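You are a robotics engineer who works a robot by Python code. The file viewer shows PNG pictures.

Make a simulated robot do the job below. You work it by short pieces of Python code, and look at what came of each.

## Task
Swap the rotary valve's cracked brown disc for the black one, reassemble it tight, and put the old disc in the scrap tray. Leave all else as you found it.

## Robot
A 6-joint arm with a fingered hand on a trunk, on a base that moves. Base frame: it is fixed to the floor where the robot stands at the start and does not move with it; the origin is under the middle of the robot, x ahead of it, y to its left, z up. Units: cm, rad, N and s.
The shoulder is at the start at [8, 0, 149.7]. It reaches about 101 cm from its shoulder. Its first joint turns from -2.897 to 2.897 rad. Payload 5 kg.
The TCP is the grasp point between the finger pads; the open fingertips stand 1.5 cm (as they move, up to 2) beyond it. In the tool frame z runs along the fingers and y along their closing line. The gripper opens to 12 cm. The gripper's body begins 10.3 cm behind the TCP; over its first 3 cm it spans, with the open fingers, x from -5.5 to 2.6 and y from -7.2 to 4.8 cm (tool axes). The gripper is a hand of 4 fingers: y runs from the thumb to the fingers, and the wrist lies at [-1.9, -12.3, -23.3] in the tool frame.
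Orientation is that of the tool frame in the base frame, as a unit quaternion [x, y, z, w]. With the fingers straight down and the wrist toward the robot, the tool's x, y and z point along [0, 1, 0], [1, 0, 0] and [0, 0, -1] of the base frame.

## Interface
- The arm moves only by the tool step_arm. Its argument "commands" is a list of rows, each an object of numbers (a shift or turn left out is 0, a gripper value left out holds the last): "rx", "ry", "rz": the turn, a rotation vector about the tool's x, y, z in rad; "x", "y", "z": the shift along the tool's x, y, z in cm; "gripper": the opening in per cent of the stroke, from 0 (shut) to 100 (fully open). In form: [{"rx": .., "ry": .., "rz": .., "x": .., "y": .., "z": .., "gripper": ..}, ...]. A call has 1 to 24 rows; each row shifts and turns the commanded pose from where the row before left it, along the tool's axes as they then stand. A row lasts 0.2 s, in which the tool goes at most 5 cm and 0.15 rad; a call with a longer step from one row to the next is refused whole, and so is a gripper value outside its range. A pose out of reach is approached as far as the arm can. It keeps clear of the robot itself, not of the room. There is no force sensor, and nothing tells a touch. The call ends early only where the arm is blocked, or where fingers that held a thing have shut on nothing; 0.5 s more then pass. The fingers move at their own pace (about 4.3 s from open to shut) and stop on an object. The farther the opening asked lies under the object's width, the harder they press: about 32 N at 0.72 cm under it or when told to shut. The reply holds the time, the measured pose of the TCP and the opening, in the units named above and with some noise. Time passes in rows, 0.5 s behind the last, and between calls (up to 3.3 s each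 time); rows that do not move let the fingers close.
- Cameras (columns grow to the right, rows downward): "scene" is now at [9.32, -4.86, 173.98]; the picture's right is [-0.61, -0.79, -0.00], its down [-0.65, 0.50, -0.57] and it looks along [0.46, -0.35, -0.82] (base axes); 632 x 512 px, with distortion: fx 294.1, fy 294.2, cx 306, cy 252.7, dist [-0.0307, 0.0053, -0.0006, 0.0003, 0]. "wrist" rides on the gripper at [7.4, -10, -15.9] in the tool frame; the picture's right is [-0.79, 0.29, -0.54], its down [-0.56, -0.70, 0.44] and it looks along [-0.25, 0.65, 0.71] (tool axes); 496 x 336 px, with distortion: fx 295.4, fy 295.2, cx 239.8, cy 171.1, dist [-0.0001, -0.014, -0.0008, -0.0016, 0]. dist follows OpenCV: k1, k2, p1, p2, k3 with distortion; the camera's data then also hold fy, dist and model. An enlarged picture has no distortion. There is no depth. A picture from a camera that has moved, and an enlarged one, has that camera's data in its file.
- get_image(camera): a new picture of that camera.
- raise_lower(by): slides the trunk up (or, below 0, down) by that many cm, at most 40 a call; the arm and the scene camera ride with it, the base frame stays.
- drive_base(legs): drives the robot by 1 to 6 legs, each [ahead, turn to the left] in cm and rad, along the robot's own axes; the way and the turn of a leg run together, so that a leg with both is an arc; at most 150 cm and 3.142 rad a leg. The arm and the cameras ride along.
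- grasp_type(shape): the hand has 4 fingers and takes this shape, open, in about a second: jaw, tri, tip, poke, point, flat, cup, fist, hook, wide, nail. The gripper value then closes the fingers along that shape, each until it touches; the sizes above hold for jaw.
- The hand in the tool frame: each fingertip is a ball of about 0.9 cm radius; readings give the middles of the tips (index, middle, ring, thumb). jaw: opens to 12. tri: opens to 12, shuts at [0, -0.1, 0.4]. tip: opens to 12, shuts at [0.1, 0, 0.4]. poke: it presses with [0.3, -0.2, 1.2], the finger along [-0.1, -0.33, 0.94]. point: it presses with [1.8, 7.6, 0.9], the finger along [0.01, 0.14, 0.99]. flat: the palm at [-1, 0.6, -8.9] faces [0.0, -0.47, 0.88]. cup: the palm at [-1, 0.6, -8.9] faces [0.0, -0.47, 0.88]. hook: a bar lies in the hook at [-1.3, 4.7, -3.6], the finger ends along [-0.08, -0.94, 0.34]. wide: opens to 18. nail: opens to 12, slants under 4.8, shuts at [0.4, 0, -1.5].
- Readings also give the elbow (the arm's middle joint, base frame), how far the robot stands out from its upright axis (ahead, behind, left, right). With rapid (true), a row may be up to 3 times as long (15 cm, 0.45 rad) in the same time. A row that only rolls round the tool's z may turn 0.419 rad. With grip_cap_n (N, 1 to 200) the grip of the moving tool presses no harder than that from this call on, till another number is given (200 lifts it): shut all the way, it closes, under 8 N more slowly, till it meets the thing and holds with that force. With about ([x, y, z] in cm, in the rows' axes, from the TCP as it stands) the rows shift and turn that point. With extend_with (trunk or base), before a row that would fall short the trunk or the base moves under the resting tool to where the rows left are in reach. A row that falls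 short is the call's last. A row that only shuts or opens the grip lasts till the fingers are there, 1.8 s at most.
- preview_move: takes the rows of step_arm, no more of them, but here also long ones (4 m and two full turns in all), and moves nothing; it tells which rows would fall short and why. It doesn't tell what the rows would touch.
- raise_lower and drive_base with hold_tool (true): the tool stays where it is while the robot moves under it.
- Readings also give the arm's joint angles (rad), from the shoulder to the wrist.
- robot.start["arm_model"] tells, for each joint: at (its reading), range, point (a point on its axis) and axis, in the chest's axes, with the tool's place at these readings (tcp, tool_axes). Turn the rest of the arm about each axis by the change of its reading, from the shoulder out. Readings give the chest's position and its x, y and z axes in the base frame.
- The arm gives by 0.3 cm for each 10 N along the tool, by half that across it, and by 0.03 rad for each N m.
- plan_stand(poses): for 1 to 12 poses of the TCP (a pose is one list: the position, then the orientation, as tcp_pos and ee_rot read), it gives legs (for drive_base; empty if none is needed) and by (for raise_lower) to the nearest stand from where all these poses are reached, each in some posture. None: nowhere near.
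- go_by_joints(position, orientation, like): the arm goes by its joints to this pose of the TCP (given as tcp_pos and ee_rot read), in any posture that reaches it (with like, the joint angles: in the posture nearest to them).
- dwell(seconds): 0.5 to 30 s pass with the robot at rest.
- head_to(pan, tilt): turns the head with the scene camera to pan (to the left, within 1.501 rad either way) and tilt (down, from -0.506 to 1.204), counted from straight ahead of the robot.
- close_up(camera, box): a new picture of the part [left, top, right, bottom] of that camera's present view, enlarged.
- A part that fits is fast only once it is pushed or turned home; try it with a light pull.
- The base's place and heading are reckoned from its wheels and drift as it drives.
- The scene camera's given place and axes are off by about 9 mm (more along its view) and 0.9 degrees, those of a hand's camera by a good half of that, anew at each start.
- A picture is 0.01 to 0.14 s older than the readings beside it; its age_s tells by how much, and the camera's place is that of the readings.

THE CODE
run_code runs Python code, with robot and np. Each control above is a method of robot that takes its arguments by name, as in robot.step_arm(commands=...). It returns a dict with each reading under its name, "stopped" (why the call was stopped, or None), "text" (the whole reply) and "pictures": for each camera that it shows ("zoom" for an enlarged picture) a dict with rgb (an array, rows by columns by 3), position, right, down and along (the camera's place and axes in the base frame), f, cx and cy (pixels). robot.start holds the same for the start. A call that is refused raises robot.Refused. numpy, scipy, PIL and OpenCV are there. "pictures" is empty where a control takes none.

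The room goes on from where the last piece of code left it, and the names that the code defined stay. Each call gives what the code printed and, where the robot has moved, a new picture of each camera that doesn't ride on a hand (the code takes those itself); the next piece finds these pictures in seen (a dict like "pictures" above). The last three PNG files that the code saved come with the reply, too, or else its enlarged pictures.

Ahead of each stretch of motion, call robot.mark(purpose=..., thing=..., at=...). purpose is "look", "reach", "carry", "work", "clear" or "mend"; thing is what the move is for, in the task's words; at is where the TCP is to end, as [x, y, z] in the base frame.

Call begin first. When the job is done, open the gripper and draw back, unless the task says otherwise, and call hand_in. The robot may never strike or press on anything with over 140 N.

Request:
begin()

```text
The code runs in /workdir/runs/start0.
time: 0.0
tcp_pos: [22.9, -55.58, 105.57]
ee_rot: [0.707, 0.707, 0.0, 0.001]
opening: 11.95
shape: jaw
fingertips: [[0.81, 6.86, 0.38], [-1.41, 6.97, 0.52], [-3.58, 6.85, -0.02], [-0.01, -6.9, 0.24]]
joint angles: [1.524, 0.572, 0.0, 1.449, 0.688, -1.901, -1.253]
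elbow: [8.86, -25.37, 117.64]
trunk travel left (down, up): [-77.6, 6.4]
robot x, y, heading: [-0.02, 0.1, -0.004]
stands out: [32.1, 29.6, 33.8, 62.5]
chest position: [-0.02, 0.05, 149.69]
chest axes: [[1.0, 0.0, 0.0], [0.0, 1.0, 0.0002], [0.0, -0.0002, 1.0]]
head pan, tilt: [-0.653, 0.96]
at 0 s; pictures: scene
```

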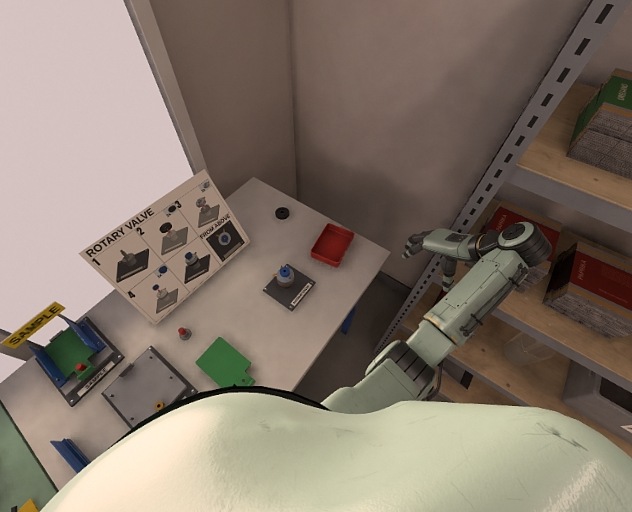

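```python
import numpy as np, cv2
from PIL import Image
print(robot.start.keys())
print(robot.start['text'])
print(robot.start['arm_model'])
def sv(p,name,s=1):
    im=Image.fromarray(p['rgb'])
    if s!=1: im=im.resize((int(im.width*s),int(im.height*s)),Image.LANCZOS)
    im.save(name)
r=robot.close_up(camera='scene',box=[70,160,260,330]); print(r['text']); sv(r['pictures']['zoom'],'a.png')
print({k:v for k,v in r['pictures']['zoom'].items() if k!='rgb'}, r['pictures']['zoom']['rgb'].shape)
r=robot.close_up(camera='scene',box=[245,250,330,320]); sv(r['pictures']['zoom'],'b.png')
r=robot.close_up(camera='scene',box=[255,185,370,280]); sv(r['pictures']['zoom'],'c.png')
```

```text
dict_keys(['stopped', 'text', 'time', 'tcp_pos', 'ee_rot', 'opening', 'shape', 'fingertips', 'joint angles', 'elbow', 'trunk travel left (down, up)', 'robot x, y, heading', 'stands out', 'chest position', 'chest axes', 'head pan, tilt', 'pictures', 'arm_model'])
time: 0.0
tcp_pos: [22.9, -55.58, 105.57]
ee_rot: [0.707, 0.707, 0.0, 0.001]
opening: 11.95
shape: jaw
fingertips: [[0.81, 6.86, 0.38], [-1.41, 6.97, 0.52], [-3.58, 6.85, -0.02], [-0.01, -6.9, 0.24]]
joint angles: [1.524, 0.572, 0.0, 1.449, 0.688, -1.901, -1.253]
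elbow: [8.86, -25.37, 117.64]
trunk travel left (down, up): [-77.6, 6.4]
robot x, y, heading: [-0.02, 0.1, -0.004]
stands out: [32.1, 29.6, 33.8, 62.5]
chest position: [-0.02, 0.05, 149.69]
chest axes: [[1.0, 0.0, 0.0], [0.0, 1.0, 0.0002], [0.0, -0.0002, 1.0]]
head pan, tilt: [-0.653, 0.96]
{'at': [1.52437, 0.57317, 0.0, 1.44897, 0.68801, -1.89997, -1.25315], 'range': [[-2.86234, 2.86234], [-1.15192, 2.16421], [0.0, 0.0], [0.03491, 2.56563], [-2.86234, 2.86234], [-2.00713, 2.00713], [-3.00197, 3.00197]], 'point': [[7.99, 0.03, 10.51], [8.0, 0.03, 0.01], [8.3, -6.59, -10.25], [9.17, -25.28, -32.1], [9.7, -36.74, -30.83], [10.67, -57.51, -20.75], [14.88, -57.51, -26.34]], 'axis': [[0.0, -0.0002, -1.0], [-0.9989, -0.0463, 0.0], [0.0, 0.0, 0.0], [-0.9989, -0.0463, 0.0], [0.0417, -0.8988, 0.4363], [-0.7589, -0.3125, -0.5713], [0.6015, -0.0002, -0.7988]], 'slides': [False, False, False, False, False, False, False], 'tcp': [22.95, -55.58, -44.05], 'tool_axes': [[0.0, 1.0, -0.0003], [1.0, 0.0, -0.0004], [-0.0004, -0.0003, -1.0]]}
2.94 times; it has an f, cx and cy of its own
{'position': array([  9.32,  -4.86, 173.98]), 'right': array([-6.069e-01, -7.947e-01, -1.000e-04]), 'down': array([-0.6509,  0.4972, -0.5736]), 'along': array([ 0.456 , -0.3481, -0.8191]), 'f': 865.5, 'cx': 738.3, 'cy': 278.1, 'age_s': 0.022} (511, 632, 3)
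at 0 s; pictures: a.png, b.png, c.png
```

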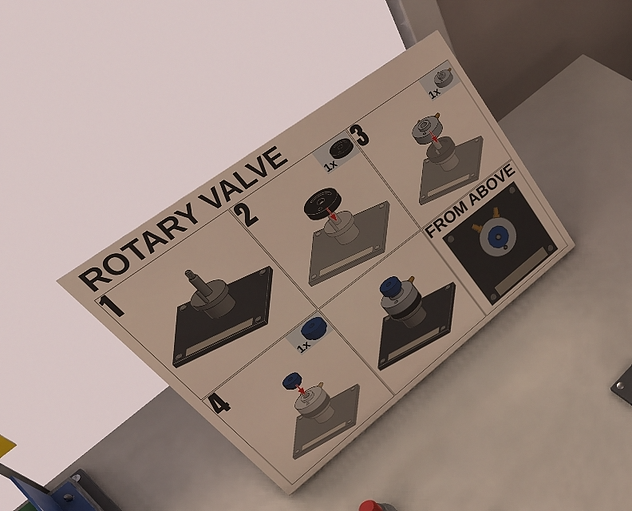

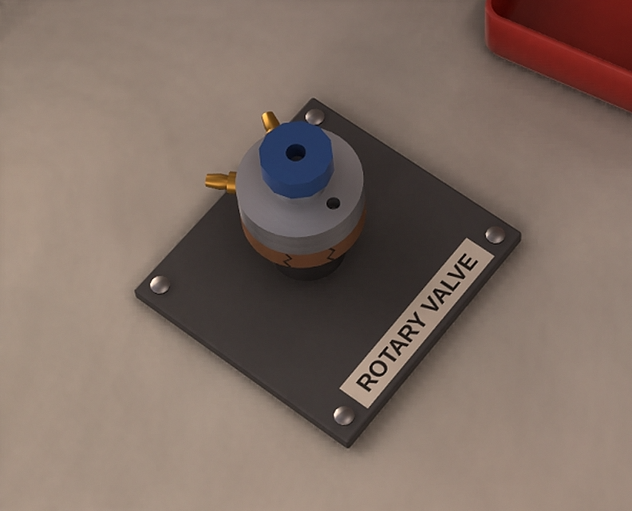

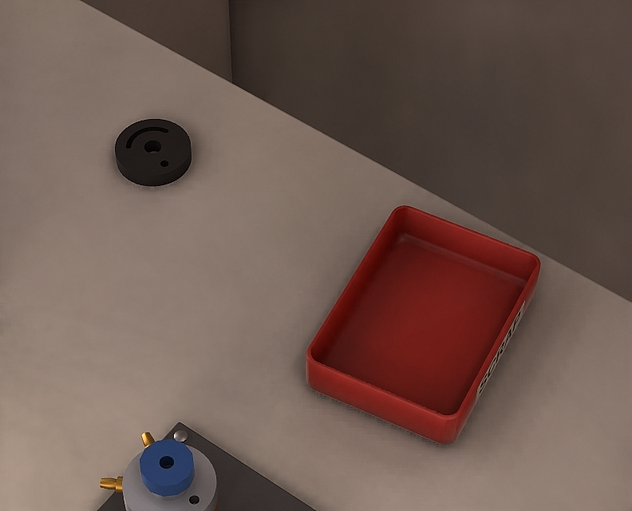

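```python
def cu(box,name,cam='scene'):
    r=robot.close_up(camera=cam,box=[int(round(b)) for b in box]); p=r['pictures']['zoom']; sv(p,name); return p
p=cu([110,235,165,285],'a.png')
p=cu([150,195,210,258],'b.png')
p=cu([185,175,240,230],'c.png')
```

```text
at 0 s; pictures: a.png, b.png, c.png
```

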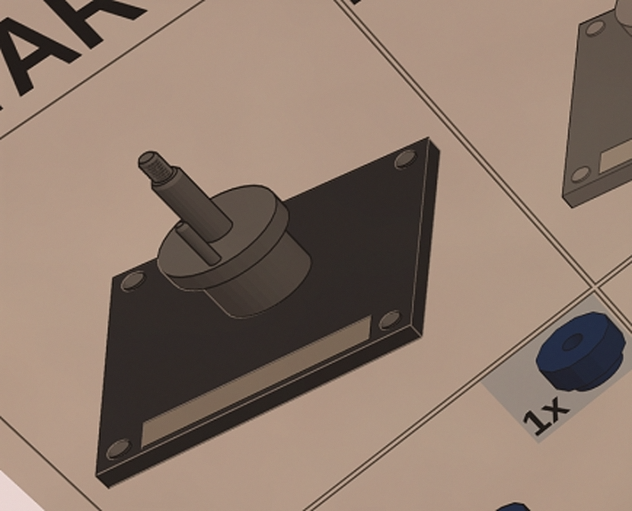

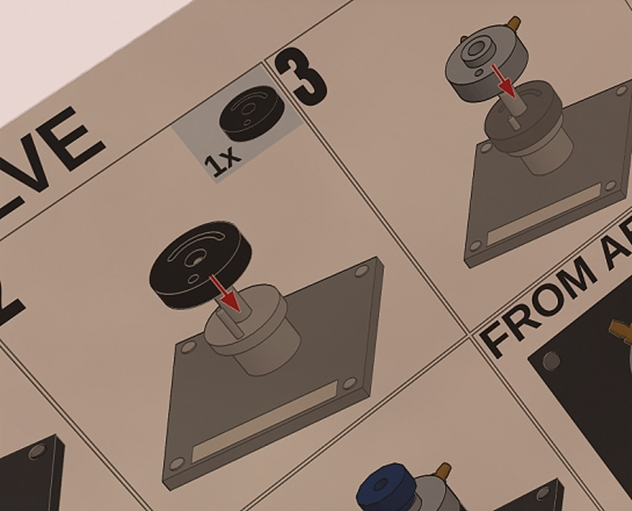

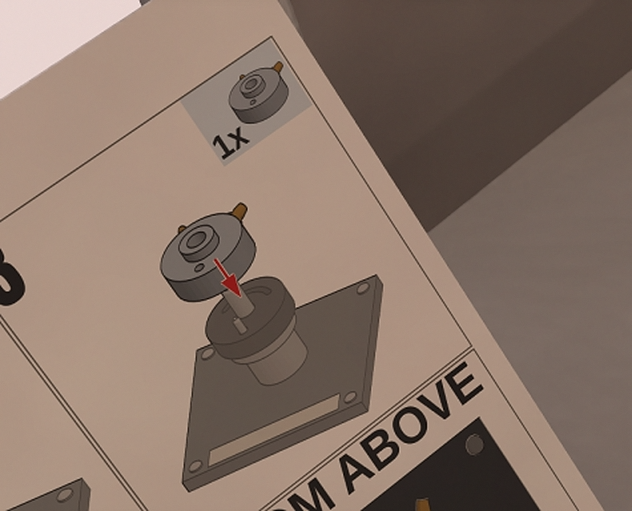

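```python
p=cu([140,255,200,315],'a.png')
p=cu([175,210,250,285],'b.png')
p=cu([262,197,302,229],'c.png')
```

```text
at 0 s; pictures: a.png, b.png, c.png
```

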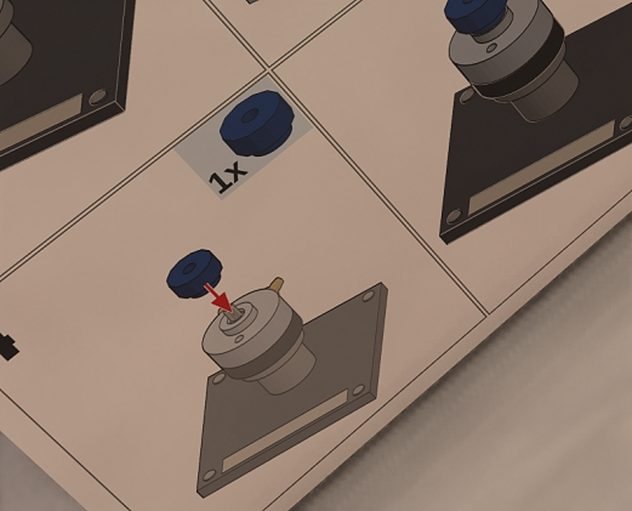

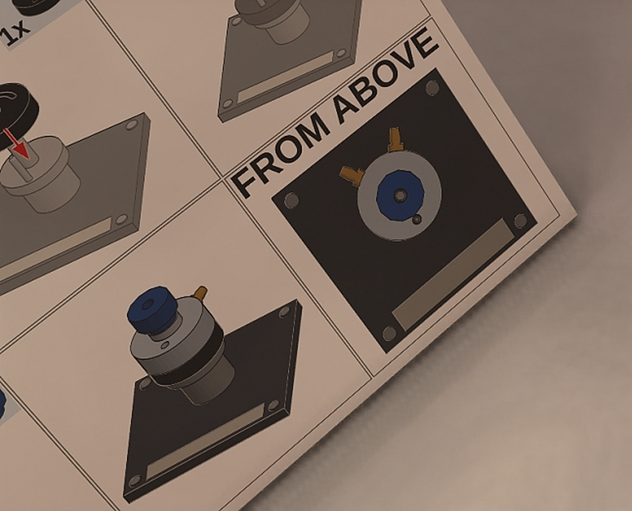

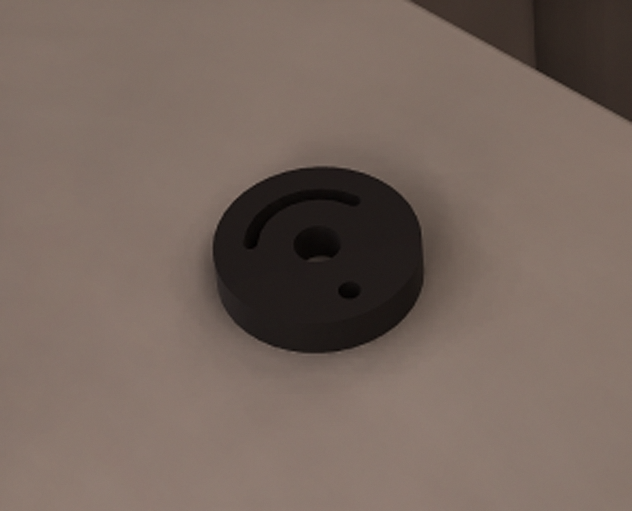

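```python
from scipy.spatial.transform import Rotation as Ro
r=robot.get_image(camera='wrist'); w0=r['pictures']['wrist']; sv(w0,'a.png',2)
print({k:v for k,v in w0.items() if k!='rgb'}); print(r['text']); print(r.keys())
s0=robot.get_image(camera='scene')['pictures']['scene']; sv(s0,'b.png',2)
print({k:v for k,v in s0.items() if k!='rgb'})
```

```text
{'position': array([ 12.86, -48.17, 121.38]), 'right': array([ 0.2881, -0.7887,  0.543 ]), 'down': array([-0.6998, -0.5605, -0.4429]), 'along': array([ 0.6536, -0.2524, -0.7135]), 'f': 295.4, 'cx': 239.8, 'cy': 171.1, 'fy': 295.2, 'dist': array([-0.0001, -0.014 , -0.0008, -0.0016,  0.    ]), 'model': 'radial', 'age_s': 0.025}
taken
dict_keys(['stopped', 'text', 'taken', 'pictures'])
{'position': array([  9.32,  -4.86, 173.98]), 'right': array([-6.069e-01, -7.947e-01, -1.000e-04]), 'down': array([-0.6509,  0.4972, -0.5736]), 'along': array([ 0.456 , -0.3481, -0.8191]), 'f': 294.1, 'cx': 306.0, 'cy': 252.7, 'fy': 294.2, 'dist': array([-0.0307,  0.0053, -0.0006,  0.0003,  0.    ]), 'model': 'radial', 'age_s': 0.022}
at 0 s; pictures: a.png, b.png
```

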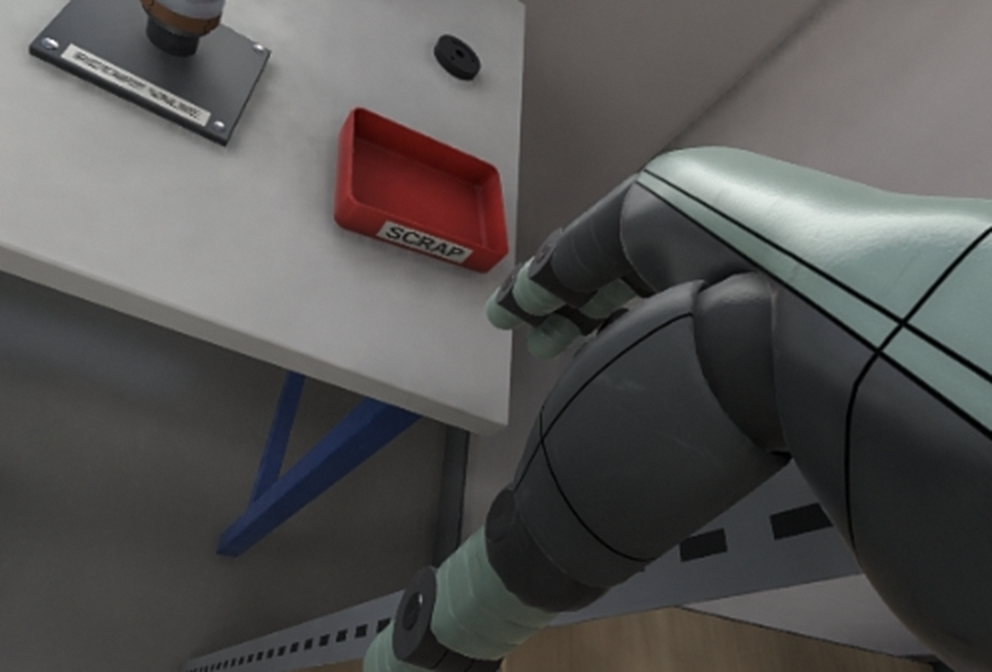

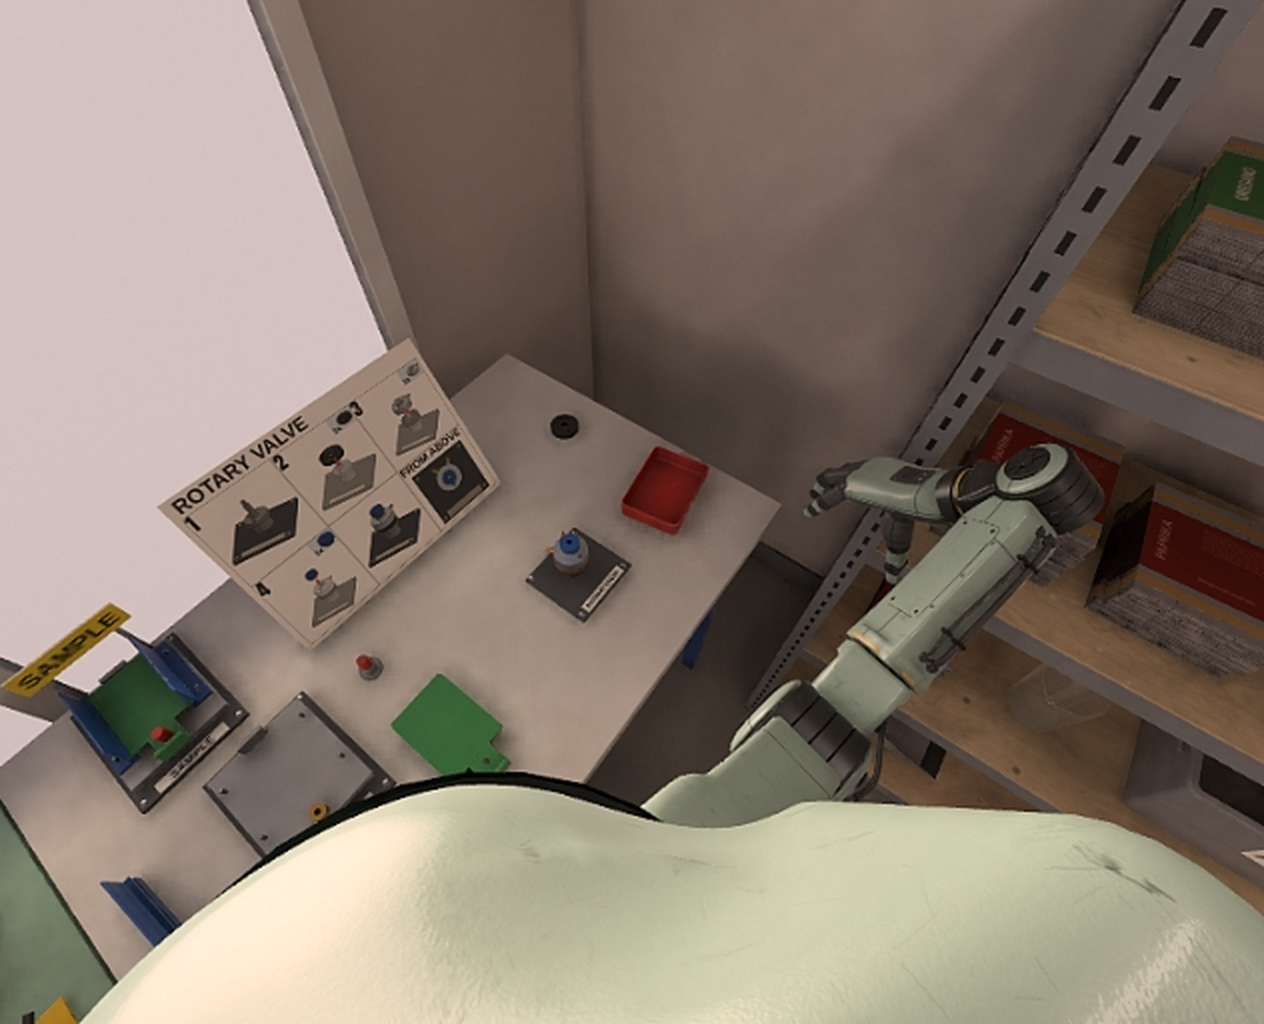

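```python
def ray(p,u,v):
    if 'dist' in p:
        K=np.array([[p['f'],0,p['cx']],[0,p.get('fy',p['f']),p['cy']],[0,0,1]])
        x,y=cv2.undistortPoints(np.array([[[u,v]]],float),K,np.array(p['dist']))[0,0]
    else: x=(u-p['cx'])/p['f']; y=(v-p['cy'])/p['f']
    d=x*np.array(p['right'])+y*np.array(p['down'])+np.array(p['along'])
    return np.array(p['position'],float),d/np.linalg.norm(d)
def onz(p,u,v,z):
    o,d=ray(p,u,v); return o+d*(z-o[2])/d[2]
def tri(*rs):
    A=np.zeros((3,3));b=np.zeros(3)
    for o,d in rs:
        M=np.eye(3)-np.outer(d,d);A+=M;b+=M@o
    X=np.linalg.solve(A,b)
    return X,[np.linalg.norm(np.cross(X-o,d)) for o,d in rs]
def proj(p,X):
    X=np.atleast_2d(X)-p['position']
    z=X@p['along'];x=X@p['right']/z;y=X@p['down']/z
    if 'dist' in p:
        k1,k2,p1,p2,k3=p['dist'];r2=x*x+y*y;k=1+k1*r2+k2*r2**2
        x,y=x*k+2*p1*x*y+p2*(r2+2*x*x),y*k+p1*(r2+2*y*y)+2*p2*x*y
    return np.c_[x*p['f']+p['cx'],y*p.get('fy',p['f'])+p['cy']]
np.set_printoptions(precision=3,suppress=True,linewidth=150)
for n,a,b in [('corner',(780,504),(509,424)),('disc',(564,424),(459,54)),('rivR',(625,566),(220,124)),('rivF',(583,615),(51,44))]:
    print(n,tri(ray(s0,a[0]/2,a[1]/2),ray(w0,b[0]/2,b[1]/2)))
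sV0=cu([258,257,320,315],'a.png')
wV0=cu([0,0,140,95],'b.png','wrist')
wD0=cu([198,8,258,49],'c.png','wrist')
sD0=cu([252,189,312,237],'d.png')
for p in (sV0,wV0,wD0,sD0): print(p['f'],p['cx'],p['cy'],p['rgb'].shape)
```

```text
corner (array([ 39.073, -65.336,  87.521]), [np.float64(0.4390648113142293), np.float64(0.43906481131422515)])
disc (array([ 78.41 , -45.394,  87.532]), [np.float64(0.6113062512359715), np.float64(0.611306251235979)])
rivR (array([ 45.957, -35.54 ,  88.216]), [np.float64(0.03834142355112257), np.float64(0.03834142355113188)])
rivF (array([ 43.33 , -25.021,  87.624]), [np.float64(0.018631991077337498), np.float64(0.018631991077353832)])
2582.3 465.6 -38.1 (511, 632, 3)
1008.9 831.2 590.2 (331, 496, 3)
2374.0 341.6 1311.7 (331, 496, 3)
3094.4 569.1 673.2 (511, 632, 3)
at 0 s; pictures: b.png, c.png, d.png
```

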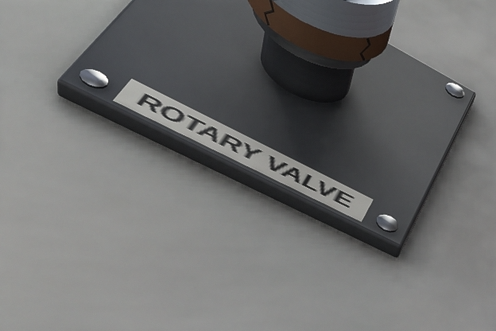

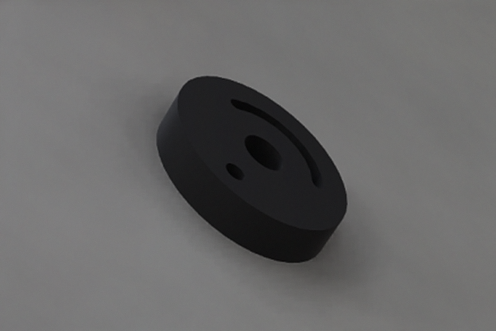

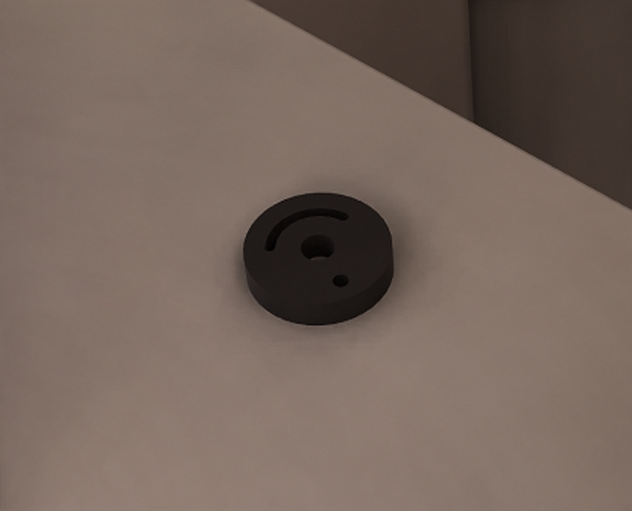

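```python
sv(sV0,'a.png',2); sv(wV0,'b.png',2)
```

```text
at 0 s; pictures: a.png, b.png
```

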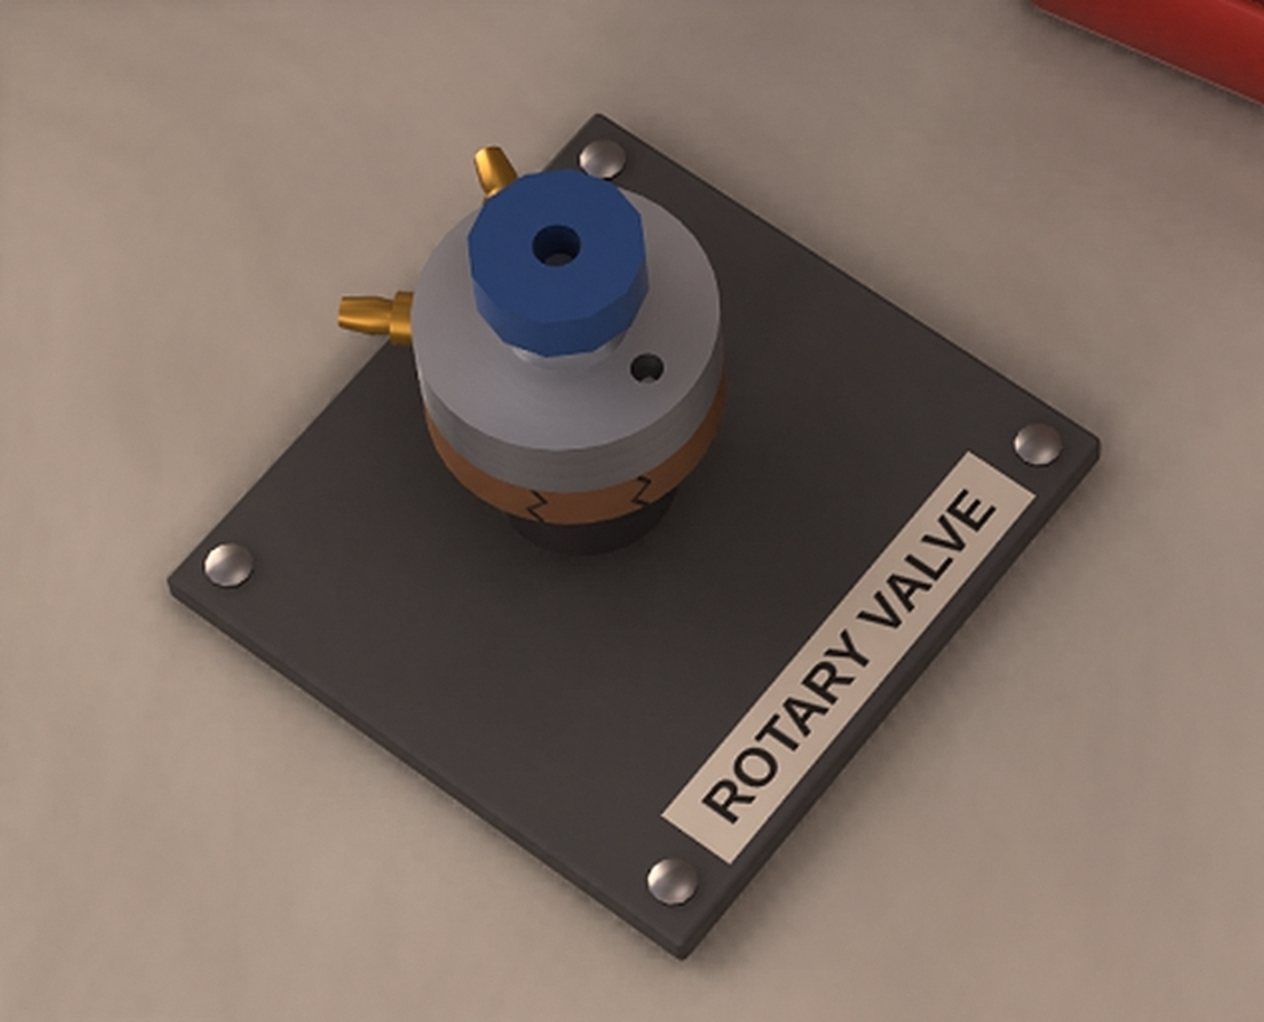

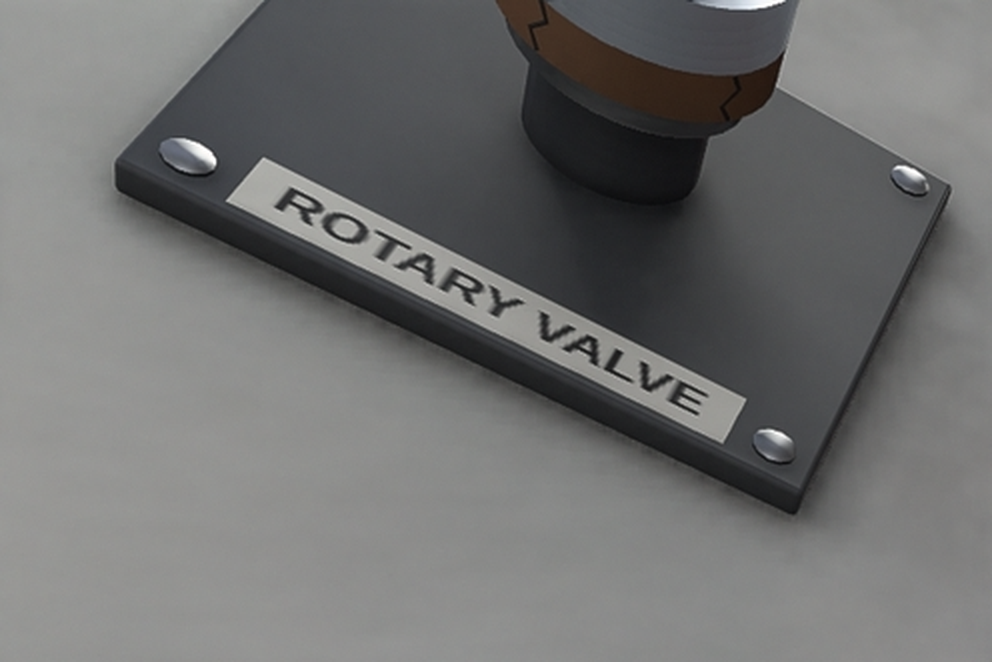

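```python
def h(a): return (a[0]/2-.25,a[1]/2-.25)
M=[('rivFL',(672,881),(188,156)),('rivFR',(1037,443),(773,446)),('rivBR',(602,159),(909,180)),('l1',(662,816),(263,157)),('l2',(731,864),(226,202)),('l3',(1036,495),(724,443)),('l4',(969,451),(747,399)),('crackTop',(643,478),(544,-8))]
for n,a,b in M: print(n,tri(ray(sV0,*h(a)),ray(wV0,*h(b))))
print('disc c',tri(ray(sD0,317,247),ray(wD0,263,152)),'pin',tri(ray(sD0,340,280.5),ray(wD0,234.5,171)))
zp=87.9
R4=[onz(sV0,*h(a),zp) for a in [(672,881),(1037,443),(602,159),(228,565)]]
print(np.array(R4),[np.linalg.norm(R4[i]-R4[i-1]) for i in range(4)],np.mean(R4,0))
for z in (94,95,96,97,98):
    print(z,'nut',onz(sV0,*h((556,245)),z),'cover',onz(sV0,*h((566,316)),z),'pin',onz(sV0,*h((647,368)),z))
print('ped',onz(sV0,*h((590,478)),zp))
d=np.linalg.norm(onz(sV0,*h((556,245)),97)-sV0['position'])
print(d,'nut dia',176/2*d/sV0['f'],'cover',308/2*(d+2.5)/sV0['f'])
print('disc',onz(sD0,243,250,88.3),onz(sD0,392,245,88.3),onz(sD0,317,247,88.3),onz(sD0,340,280.5,88.3))
for n,a in [('board BR',(501,484)),('board BL',(311,647)),('tabcorner',(780,504)),('tabfar',(508,354)),('tabedge',(585,782)),('green',(442,675)),('green2',(505,722)),('red',(370,672)),('tray1',(662,455)),('tray2',(708,467)),('tray3',(675,533)),('tray4',(623,513))]:
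    print(n,onz(s0,a[0]/2,a[1]/2,87.2))
```

```text
rivFL (array([ 43.391, -24.976,  87.629]), [np.float64(0.08114982888569337), np.float64(0.0811498288856813)])
rivFR (array([ 46.252, -35.568,  87.85 ]), [np.float64(0.25163957882548654), np.float64(0.2516395788255047)])
rivBR (array([ 56.603, -32.726,  87.566]), [np.float64(0.3049089278137365), np.float64(0.30490892781373147)])
l1 (array([ 44.541, -25.578,  87.598]), [np.float64(0.09357976222374458), np.float64(0.09357976222373265)])
l2 (array([ 43.013, -26.019,  87.615]), [np.float64(0.0869817225643457), np.float64(0.08698172256433431)])
l3 (array([ 45.433, -34.907,  87.84 ]), [np.float64(0.19767241693527549), np.float64(0.19767241693526738)])
l4 (array([ 46.96 , -34.483,  87.78 ]), [np.float64(0.21809500129629852), np.float64(0.2180950012962831)])
crackTop (array([ 48.338, -28.1  ,  91.99 ]), [np.float64(0.10855850834053565), np.float64(0.10855850834054866)])
disc c (array([ 78.317, -45.395,  87.607]), [np.float64(0.5301584412798303), np.float64(0.5301584412798157)]) pin (array([ 76.396, -45.121,  87.638]), [np.float64(0.5114996034550713), np.float64(0.5114996034550476)])
[[ 43.362 -24.957  87.9  ]
 [ 46.459 -35.726  87.9  ]
 [ 56.697 -32.846  87.9  ]
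 [ 53.6   -22.085  87.9  ]] [np.float64(10.633366374887073), np.float64(11.206085400109364), np.float64(10.635767977759144), np.float64(11.198046942163296)] [ 50.029 -28.903  87.9  ]
94 nut [ 52.34  -29.135  94.   ] cover [ 51.008 -28.422  94.   ] pin [ 49.25  -28.952  94.   ]
95 nut [ 51.802 -28.831  95.   ] cover [ 50.486 -28.127  95.   ] pin [ 48.751 -28.651  95.   ]
96 nut [ 51.264 -28.528  96.   ] cover [ 49.965 -27.833  96.   ] pin [ 48.252 -28.35   96.   ]
97 nut [ 50.726 -28.224  97.   ] cover [ 49.444 -27.538  97.   ] pin [ 47.752 -28.048  97.   ]
98 nut [ 50.188 -27.921  98.   ] cover [ 48.923 -27.244  98.   ] pin [ 47.253 -27.747  98.   ]
ped [ 50.999 -28.537  87.9  ]
90.47797850304346 nut dia 3.083321886793875 cover 5.544905196711727
disc [ 79.768 -43.307  88.3  ] [ 76.593 -47.881  88.3  ] [ 78.214 -45.592  88.3  ] [ 76.314 -45.313  88.3  ]
board BR [ 73.938 -28.347  87.2  ]
board BL [64.671 11.775 87.2  ]
tabcorner [ 39.435 -66.062  87.2  ]
tabfar [103.911 -48.234  87.2  ]
tabedge [ 23.305 -10.89   87.2  ]
green [48.394 -2.476 87.2  ]
green2 [36.749 -6.421 87.2  ]
red [55.397  6.05  87.2  ]
tray1 [ 61.183 -56.509  87.2  ]
tray2 [ 53.659 -61.52   87.2  ]
tray3 [ 46.29  -46.906  87.2  ]
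tray4 [ 55.124 -42.295  87.2  ]
at 0 s; pictures: none, as the robot has not moved
```

```python
from scipy.optimize import least_squares
AM=robot.start['arm_model']
def fk(q,full=False):
    R=np.eye(3);t=np.zeros(3);pts=[]
    for i in range(7):
        a=np.array(AM['axis'][i]);p=np.array(AM['point'][i])
        pts.append(R@p+t)
        if np.linalg.norm(a)<.5: continue
        Ri=Ro.from_rotvec(a/np.linalg.norm(a)*(q[i]-AM['at'][i])).as_matrix()
        t=R@(p-Ri@p)+t;R=R@Ri
    P=R@np.array(AM['tcp'])+t;Rt=R@np.array(AM['tool_axes']).T
    return (P,Rt,pts) if full else (P,Rt)
def Rpsi(deg):
    a=np.radians(deg);return np.array([[-np.sin(a),np.cos(a),0],[np.cos(a),np.sin(a),0],[0,0,-1]]).T
idx=[0,1,3,4,5,6]
def ik(P,R,q0,chest=np.array([0,0,149.69])):
    def f(x):
        q=np.zeros(7);q[idx]=x;p,r=fk(q)
        return np.r_[p+chest-P,30*Ro.from_matrix(r@R.T).as_rotvec()]
    lo=np.array(AM['range'])[idx,0];hi=np.array(AM['range'])[idx,1]
    s=least_squares(f,np.clip(np.array(q0)[idx],lo+1e-4,hi-1e-4),bounds=(lo,hi))
    q=np.zeros(7);q[idx]=s.x;return q,np.linalg.norm(s.fun)
for dz in (0,4):
    ch=np.array([0,0,149.69+dz])
    q=np.array(AM['at'])
    for s in np.linspace(0,1,8): q,e=ik(np.array([22.9,-55.6,105.6])*(1-s)+s*np.array([51,-28.5,96.3]),Rpsi(-30*s),q,ch)
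    qm=q.copy()
    print('dz',dz)
    for rng in (range(-30,-230,-20),range(-10,171,20)):
        q=qm.copy()
        for a in rng:
            q,e=ik(np.array([51,-28.5,96.3]),Rpsi(a),q,ch);print(a,q[idx],round(e,2),fk(q,True)[2][3]+ch)
def pose(P,a): return list(map(float,P))+list(map(float,Ro.from_matrix(Rpsi(a)).as_quat()))
print(robot.plan_stand(poses=[pose([78.3,-45.4,88.5],-40)])['text'])
print(robot.plan_stand(poses=[pose([78.3,-45.4,88.5],-90)])['text'])
print(robot.plan_stand(poses=[pose([78.3,-45.4,88.5],-60),pose([51,-28.5,96],-140),pose([51,-28.5,96],80)])['text'])
```

```text
dz 0
-30 [ 0.654  0.075  1.912  0.081 -1.346 -0.122] 0.0 [ 13.478  -4.178 109.386]
-50 [ 0.544  0.069  1.919 -0.199 -1.373  0.305] 0.0 [ 13.704  -3.432 109.347]
-70 [ 0.445  0.109  1.871 -0.437 -1.494  0.701] 0.0 [ 15.444  -3.528 109.64 ]
-90 [ 0.376  0.183  1.774 -0.597 -1.667  1.046] 0.0 [ 18.436  -4.103 110.371]
-110 [ 0.345  0.28   1.639 -0.676 -1.849  1.359] 0.0 [ 22.081  -5.038 111.638]
-130 [ 0.348  0.384  1.478 -0.676 -2.007  1.67 ] 0.23 [ 25.707  -6.393 113.398]
-150 [ 0.384  0.495  1.219 -0.588 -2.007  2.032] 4.21 [ 29.093  -8.5   115.717]
-170 [ 0.423  0.837  0.567 -0.387 -2.007  2.496] 5.42 [ 37.913 -13.457 125.294]
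-190 [ 0.479  0.958  0.351 -0.197 -2.007  2.829] 4.21 [ 39.518 -16.35  129.435]
-210 [ 0.569  0.988  0.305 -0.031 -2.007  3.002] 4.62 [ 38.424 -19.441 130.526]
-10 [ 0.747  0.125  1.851  0.336 -1.419 -0.528] 0.0 [ 14.519  -6.016 109.777]
10 [ 0.806  0.206  1.743  0.524 -1.555 -0.882] 0.0 [ 16.383  -8.721 110.636]
30 [ 0.829  0.306  1.6    0.635 -1.711 -1.197] 0.0 [ 18.778 -11.737 112.042]
50 [ 0.82   0.413  1.437  0.674 -1.865 -1.495] 0.0 [ 21.559 -14.504 113.956]
70 [ 0.787  0.517  1.266  0.643 -2.001 -1.798] 0.0 [ 24.582 -16.611 116.222]
90 [ 0.732  0.673  0.932  0.53  -2.007 -2.158] 2.85 [ 29.121 -18.96  120.274]
110 [ 0.675  0.874  0.534  0.353 -2.007 -2.538] 3.44 [ 34.322 -21.03  126.546]
130 [ 0.61   0.963  0.359  0.173 -2.007 -2.858] 3.18 [ 37.191 -20.398 129.626]
150 [ 0.512  0.981  0.318  0.012 -2.007 -3.002] 5.18 [ 39.356 -17.603 130.251]
170 [ 0.378  1.085  0.035 -0.165 -1.836 -3.002] 11.54 [ 43.132 -13.941 134.117]
dz 4
-30 [ 0.654  0.051  1.82   0.083 -1.231 -0.132] 0.0 [ 12.715  -3.592 113.233]
-50 [ 0.544  0.045  1.827 -0.205 -1.259  0.329] 0.0 [ 12.876  -2.93  113.198]
-70 [ 0.445  0.086  1.779 -0.443 -1.39   0.75 ] 0.0 [ 14.608  -3.129 113.46 ]
-90 [ 0.376  0.162  1.682 -0.594 -1.573  1.109] 0.0 [ 17.664  -3.797 114.143]
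-110 [ 0.345  0.262  1.545 -0.66  -1.762  1.43 ] 0.0 [ 21.444  -4.809 115.378]
-130 [ 0.347  0.373  1.382 -0.647 -1.928  1.743] 0.0 [ 25.331  -6.242 117.191]
-150 [ 0.378  0.491  1.164 -0.558 -2.007  2.082] 1.38 [ 29.018  -8.315 119.624]
-170 [ 0.423  0.693  0.772 -0.391 -2.007  2.475] 2.91 [ 34.416 -11.863 124.835]
-190 [ 0.479  0.825  0.531 -0.201 -2.007  2.818] 2.33 [ 36.876 -14.967 128.927]
-210 [ 0.569  0.863  0.472 -0.032 -2.007  3.002] 3.48 [ 36.174 -17.986 130.161]
-10 [ 0.747  0.102  1.759  0.344 -1.311 -0.567] 0.0 [ 13.853  -5.4   113.586]
10 [ 0.806  0.186  1.651  0.528 -1.457 -0.939] 0.0 [ 15.831  -8.146 114.398]
30 [ 0.829  0.289  1.506  0.629 -1.622 -1.263] 0.0 [ 18.352 -11.272 115.78 ]
50 [ 0.82   0.401  1.337  0.657 -1.778 -1.566] 0.0 [ 21.274 -14.199 117.727]
70 [ 0.787  0.512  1.157  0.616 -1.91  -1.87 ] 0.0 [ 24.467 -16.496 120.108]
90 [ 0.737  0.615  0.978  0.514 -2.007 -2.186] 0.01 [ 27.724 -17.894 122.679]
110 [ 0.676  0.755  0.693  0.353 -2.007 -2.535] 1.16 [ 31.963 -19.197 126.707]
130 [ 0.61   0.841  0.523  0.173 -2.007 -2.856] 1.32 [ 34.96  -18.842 129.422]
150 [ 0.511  0.858  0.481  0.012 -2.007 -3.002] 4.33 [ 37.074 -16.262 130.   ]
170 [ 0.373  1.035  0.035 -0.18  -1.756 -3.002] 10.9 [ 42.425 -13.467 136.236]
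legs: [[0.0, -0.785], [21.21, 0.0], [0.0, 0.785]]
by: -10.0
legs: [[0.0, -0.321], [23.72, 0.0], [0.0, 0.321]]
by: -10.0
legs: None
by: None
at 0 s; pictures: scene
```

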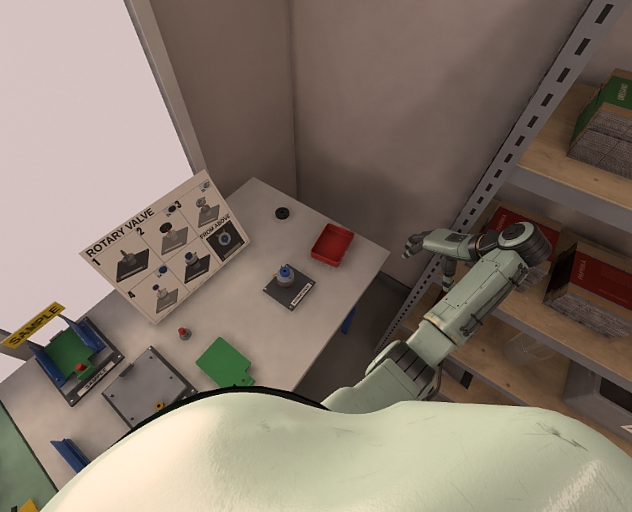

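```python
C={'P':np.array(robot.start['tcp_pos'],float),'R':Rpsi(0),'g':100.0}
LOG=[]
def rows_for(poses,P0=None,R0=None):
    P=C['P'].copy() if P0 is None else np.array(P0,float);R=C['R'].copy() if R0 is None else R0
    rows=[]
    for (p,r,g) in poses:
        d=R.T@(np.array(p)-P);w=Ro.from_matrix(R.T@r).as_rotvec()
        row=dict(x=float(d[0]),y=float(d[1]),z=float(d[2]),rx=float(w[0]),ry=float(w[1]),rz=float(w[2]))
        row={k:(0.0 if abs(v)<1e-7 else v) for k,v in row.items()}
        if g is not None: row['gripper']=float(g)
        rows.append(row);P=np.array(p,float);R=r
    return rows
def prev(poses):
    r=robot.preview_move(commands=rows_for([(p,Rpsi(a),None) for p,a in poses]));print(r['text'])
prev([([41,-38,105],-70),([51,-28.5,102],-120),([51,-28.5,96.3],-120),([51,-28.5,96.3],-30),([51,-28.5,97],60)])
prev([([41,-38,105],-70),([51,-28.5,102],-135),([51,-28.5,96.3],-135),([51,-28.5,96.3],-30),([51,-28.5,97],75),([51,-28.5,97],90),([51,-28.5,97],110)])
prev([([60,-45,105],-30),([78.3,-45.4,108],-50),([78.3,-45.4,98],-50),([78.3,-45.4,88.3],-50)])
ps=[robot.get_image(camera='wrist')['pictures']['wrist'] for i in range(6)]
print(np.array([np.r_[p['position'],p['along']*100] for p in ps]))
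ps=[robot.get_image(camera='scene')['pictures']['scene'] for i in range(3)]
print(np.array([np.r_[p['position'],p['along']*100] for p in ps]))
```

```text
would fall short: row 2 (row 2: joint 5 at its end (1 is at the shoulder); short by 1.3 cm and 0.087 rad; another posture of the arm reaches the last pose; with extend_with the robot looks for a place from which the rows are in reach)
fingertips at the last pose, as now bent (base frame): [[53.8, -22.2, 96.6], [55.7, -23.2, 96.5], [57.6, -24.3, 97.0], [47.6, -34.5, 96.8]]
would fall short: row 2, 3, 5, 6, 7 (row 2: joint 5 at its end (1 is at the shoulder); short by 4.0 cm and 0.314 rad; no clear posture reaches the last pose from here; with extend_with the robot looks for a place from which the rows are in reach)
fingertips at the last pose, as now bent (base frame): [[48.0, -22.4, 96.6], [50.0, -21.6, 96.5], [52.1, -20.8, 97.0], [53.4, -35.0, 96.8]]
would fall short: row 3, 4 (row 3: the arm is stretched; short by 4.9 cm and 0.0 rad; the last pose is in reach with the trunk moved by -15.0 cm; with extend_with the robot looks for a place from which the rows are in reach)
fingertips at the last pose, as now bent (base frame): [[83.3, -50.1, 87.9], [81.7, -51.6, 87.8], [80.0, -53.0, 88.3], [73.9, -40.1, 88.1]]
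[[ 12.86 -48.17 121.38  65.36 -25.24 -71.35]
 [ 12.86 -48.17 121.38  65.36 -25.24 -71.35]
 [ 12.86 -48.17 121.38  65.36 -25.24 -71.35]
 [ 12.86 -48.17 121.38  65.36 -25.24 -71.35]
 [ 12.86 -48.17 121.38  65.36 -25.24 -71.35]
 [ 12.86 -48.17 121.38  65.36 -25.24 -71.35]]
[[  9.32  -4.86 173.98  45.6  -34.81 -81.91]
 [  9.32  -4.86 173.98  45.6  -34.81 -81.91]
 [  9.32  -4.86 173.98  45.6  -34.81 -81.91]]
at 0 s; pictures: scene
```

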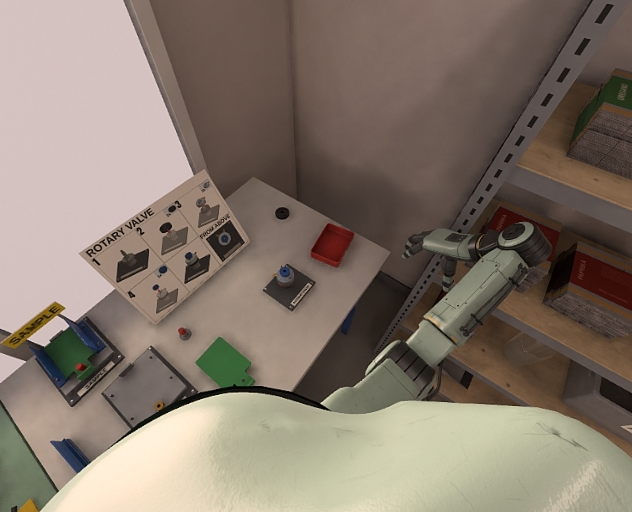

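```python
def rec(r,show=True):
    P=np.array(r['tcp_pos']);R=Ro.from_quat(r['ee_rot']).as_matrix()
    C['last']=r
    LOG.append(dict(t=r['time'],P=P,R=R,Pc=C['P'].copy(),Rc=C['R'].copy(),tips=np.array(r['fingertips']),op=r['opening'],q=r['joint angles'],g=C['g'],chest=r['chest position']))
    if show:
        print('t',r['time'],'stop',r['stopped'],'P',P,'err',P-C['P'],'rot err deg',np.degrees(Ro.from_matrix(R@C['R'].T).as_rotvec()),'open',r['opening'])
        print('  tips',r['fingertips'],'chest',r['chest position'])
    return r
def run(poses,show=True,**kw):
    r=None
    for i in range(0,len(poses),24):
        ch=poses[i:i+24]
        r=robot.step_arm(commands=rows_for(ch),**kw)
        C['P']=np.array(ch[-1][0],float);C['R']=ch[-1][1]
        for c in ch:
            if c[2] is not None: C['g']=c[2]
        rec(r,show or bool(r['stopped']))
        if r['stopped']: print(r['text']);raise RuntimeError('stopped')
    return r
def psi_of(R): return np.degrees(np.arctan2(R[1,1],R[0,1]))
def seg(P1,R1,g=None,P0=None,R0=None,v=4.0,w=0.14,n=None,ease=True):
    P0=C['P'] if P0 is None else np.array(P0,float);R0=C['R'] if R0 is None else R0
    if np.isscalar(R1): R1=Rpsi(R1)
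    if np.isscalar(R0): R0=Rpsi(R0)
    P1=np.array(P1,float);rv=Ro.from_matrix(R0.T@R1).as_rotvec()
    if n is None: n=max(1,int(np.ceil(max(np.linalg.norm(P1-P0)/v,np.linalg.norm(rv)/w))))
    wts=np.ones(n)
    if ease and n>=3: wts=np.r_[.5,np.ones(n-1),.5]
    s=np.cumsum(wts)/wts.sum()
    return [(P0+(P1-P0)*k,R0@Ro.from_rotvec(rv*k).as_matrix(),g) for k in s]
def trunk(by):
    r=robot.raise_lower(by=by);C['P']=C['P']+[0,0,by];rec(r);return r
rec(robot.start)
robot.mark(purpose='reach',thing='blue nut of the rotary valve',at=[51,-28.5,96.3])
r=trunk(6.0)
r=rec(robot.grasp_type(shape='tri'));print(r['text'])
```

```text
t 0.0 stop None P [ 22.9  -55.58 105.57] err [0. 0. 0.] rot err deg [-0.081 -0.081  0.   ] open 11.95
  tips [[0.81, 6.86, 0.38], [-1.41, 6.97, 0.52], [-3.58, 6.85, -0.02], [-0.01, -6.9, 0.24]] chest [-0.02, 0.05, 149.69]
t 1.3 stop None P [ 22.95 -55.68 111.59] err [ 0.05 -0.1   0.02] rot err deg [-0.081 -0.081  0.   ] open 11.95
  tips [[0.81, 6.86, 0.38], [-1.41, 6.97, 0.52], [-3.58, 6.85, -0.02], [0.07, -6.96, 0.29]] chest [0.06, -0.09, 155.67]
t 2.2 stop None P [ 22.91 -55.64 111.55] err [ 0.01 -0.06 -0.02] rot err deg [-0.081 -0.081  0.   ] open 11.88
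  tips [[1.09, 6.82, 0.42], [-1.08, 6.92, 0.52], [-3.35, -0.83, -6.22], [0.07, -6.96, 0.29]] chest [0.05, -0.09, 155.67]
time: 2.2
tcp_pos: [22.91, -55.64, 111.55]
ee_rot: [0.707, 0.707, 0.0, 0.001]
opening: 11.88
shape: tri
fingertips: [[1.09, 6.82, 0.42], [-1.08, 6.92, 0.52], [-3.35, -0.83, -6.22], [0.07, -6.96, 0.29]]
joint angles: [1.525, 0.574, 0.0, 1.449, 0.688, -1.901, -1.253]
elbow: [8.94, -25.37, 123.39]
trunk travel left (down, up): [-83.6, 0.4]
robot x, y, heading: [-0.02, 0.1, -0.004]
stands out: [32.1, 29.6, 33.8, 62.6]
chest position: [0.05, -0.09, 155.67]
chest axes: [[1.0, 0.0, 0.0], [0.0, 1.0, 0.0002], [0.0, -0.0002, 1.0]]
head pan, tilt: [-0.653, 0.96]
at 2 s; pictures: scene
```

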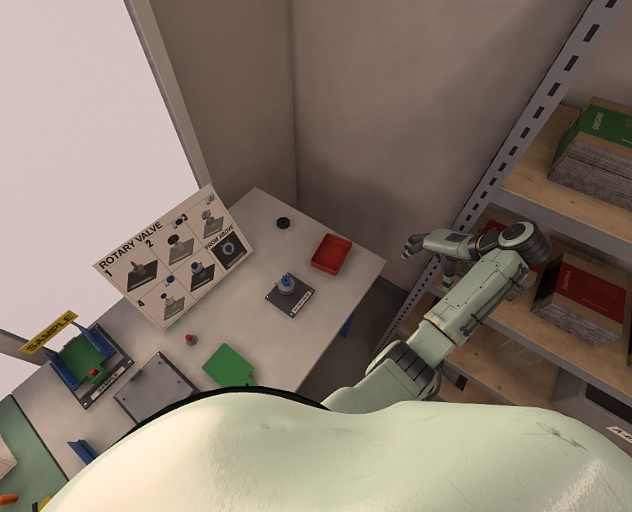

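```python
def zoomat(cam,X,size,name=None,s=1):
    p=robot.get_image(camera=cam)['pictures'][cam]
    u,v=proj(p,np.array(X,float))[0]
    d=(np.array(X)-p['position'])@p['along'];H,W=p['rgb'].shape[:2]
    hh=min(size/2*p['f']/d,H/2);hw=hh*W/H
    u=np.clip(u,hw,W-hw);v=np.clip(v,hh,H-hh)
    z=robot.close_up(camera=cam,box=[int(round(u-hw)),int(round(v-hh)),int(round(u+hw)),int(round(v+hh))])['pictures']['zoom']
    z['k']=len(LOG)-1;z['cam']=cam
    if name: sv(z,name,s)
    return z
for p,c in ((sV0,'scene'),(sD0,'scene'),(wV0,'wrist'),(wD0,'wrist'),(s0,'scene'),(w0,'wrist')): p['k']=0;p['cam']=c
wV1=zoomat('wrist',[51,-28.5,91],18,'a.png',2)
wD1=zoomat('wrist',[78.3,-45.4,88],12)
sV1=zoomat('scene',[51,-28.5,91],20,'b.png',2)
sD1=zoomat('scene',[78.3,-45.4,88],20)
prev([([41,-38,105],-70),([51,-28.5,102],-120),([51,-28.5,100],-135),([51,-28.5,96.3],-135),([51,-28.5,96.3],-30),([51,-28.5,97],75),([51,-28.5,97],90),([51,-28.5,97],105),([51,-28.5,97],120)])
```

```text
would fall short: row 9 (row 9: joint 5 at its end (1 is at the shoulder); short by 0.2 cm and 0.209 rad; no clear posture reaches the last pose from here; it does with the tool turned by [-0.454, -0.262, 0.0] rad about the base axes; with extend_with the robot looks for a place from which the rows are in reach)
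fingertips at the last pose, as now bent (base frame): [[46.7, -23.2, 96.6], [48.6, -22.0, 96.5], [54.3, -27.6, 103.2], [54.6, -34.6, 96.8]]
at 2 s; pictures: scene, a.png, b.png
```

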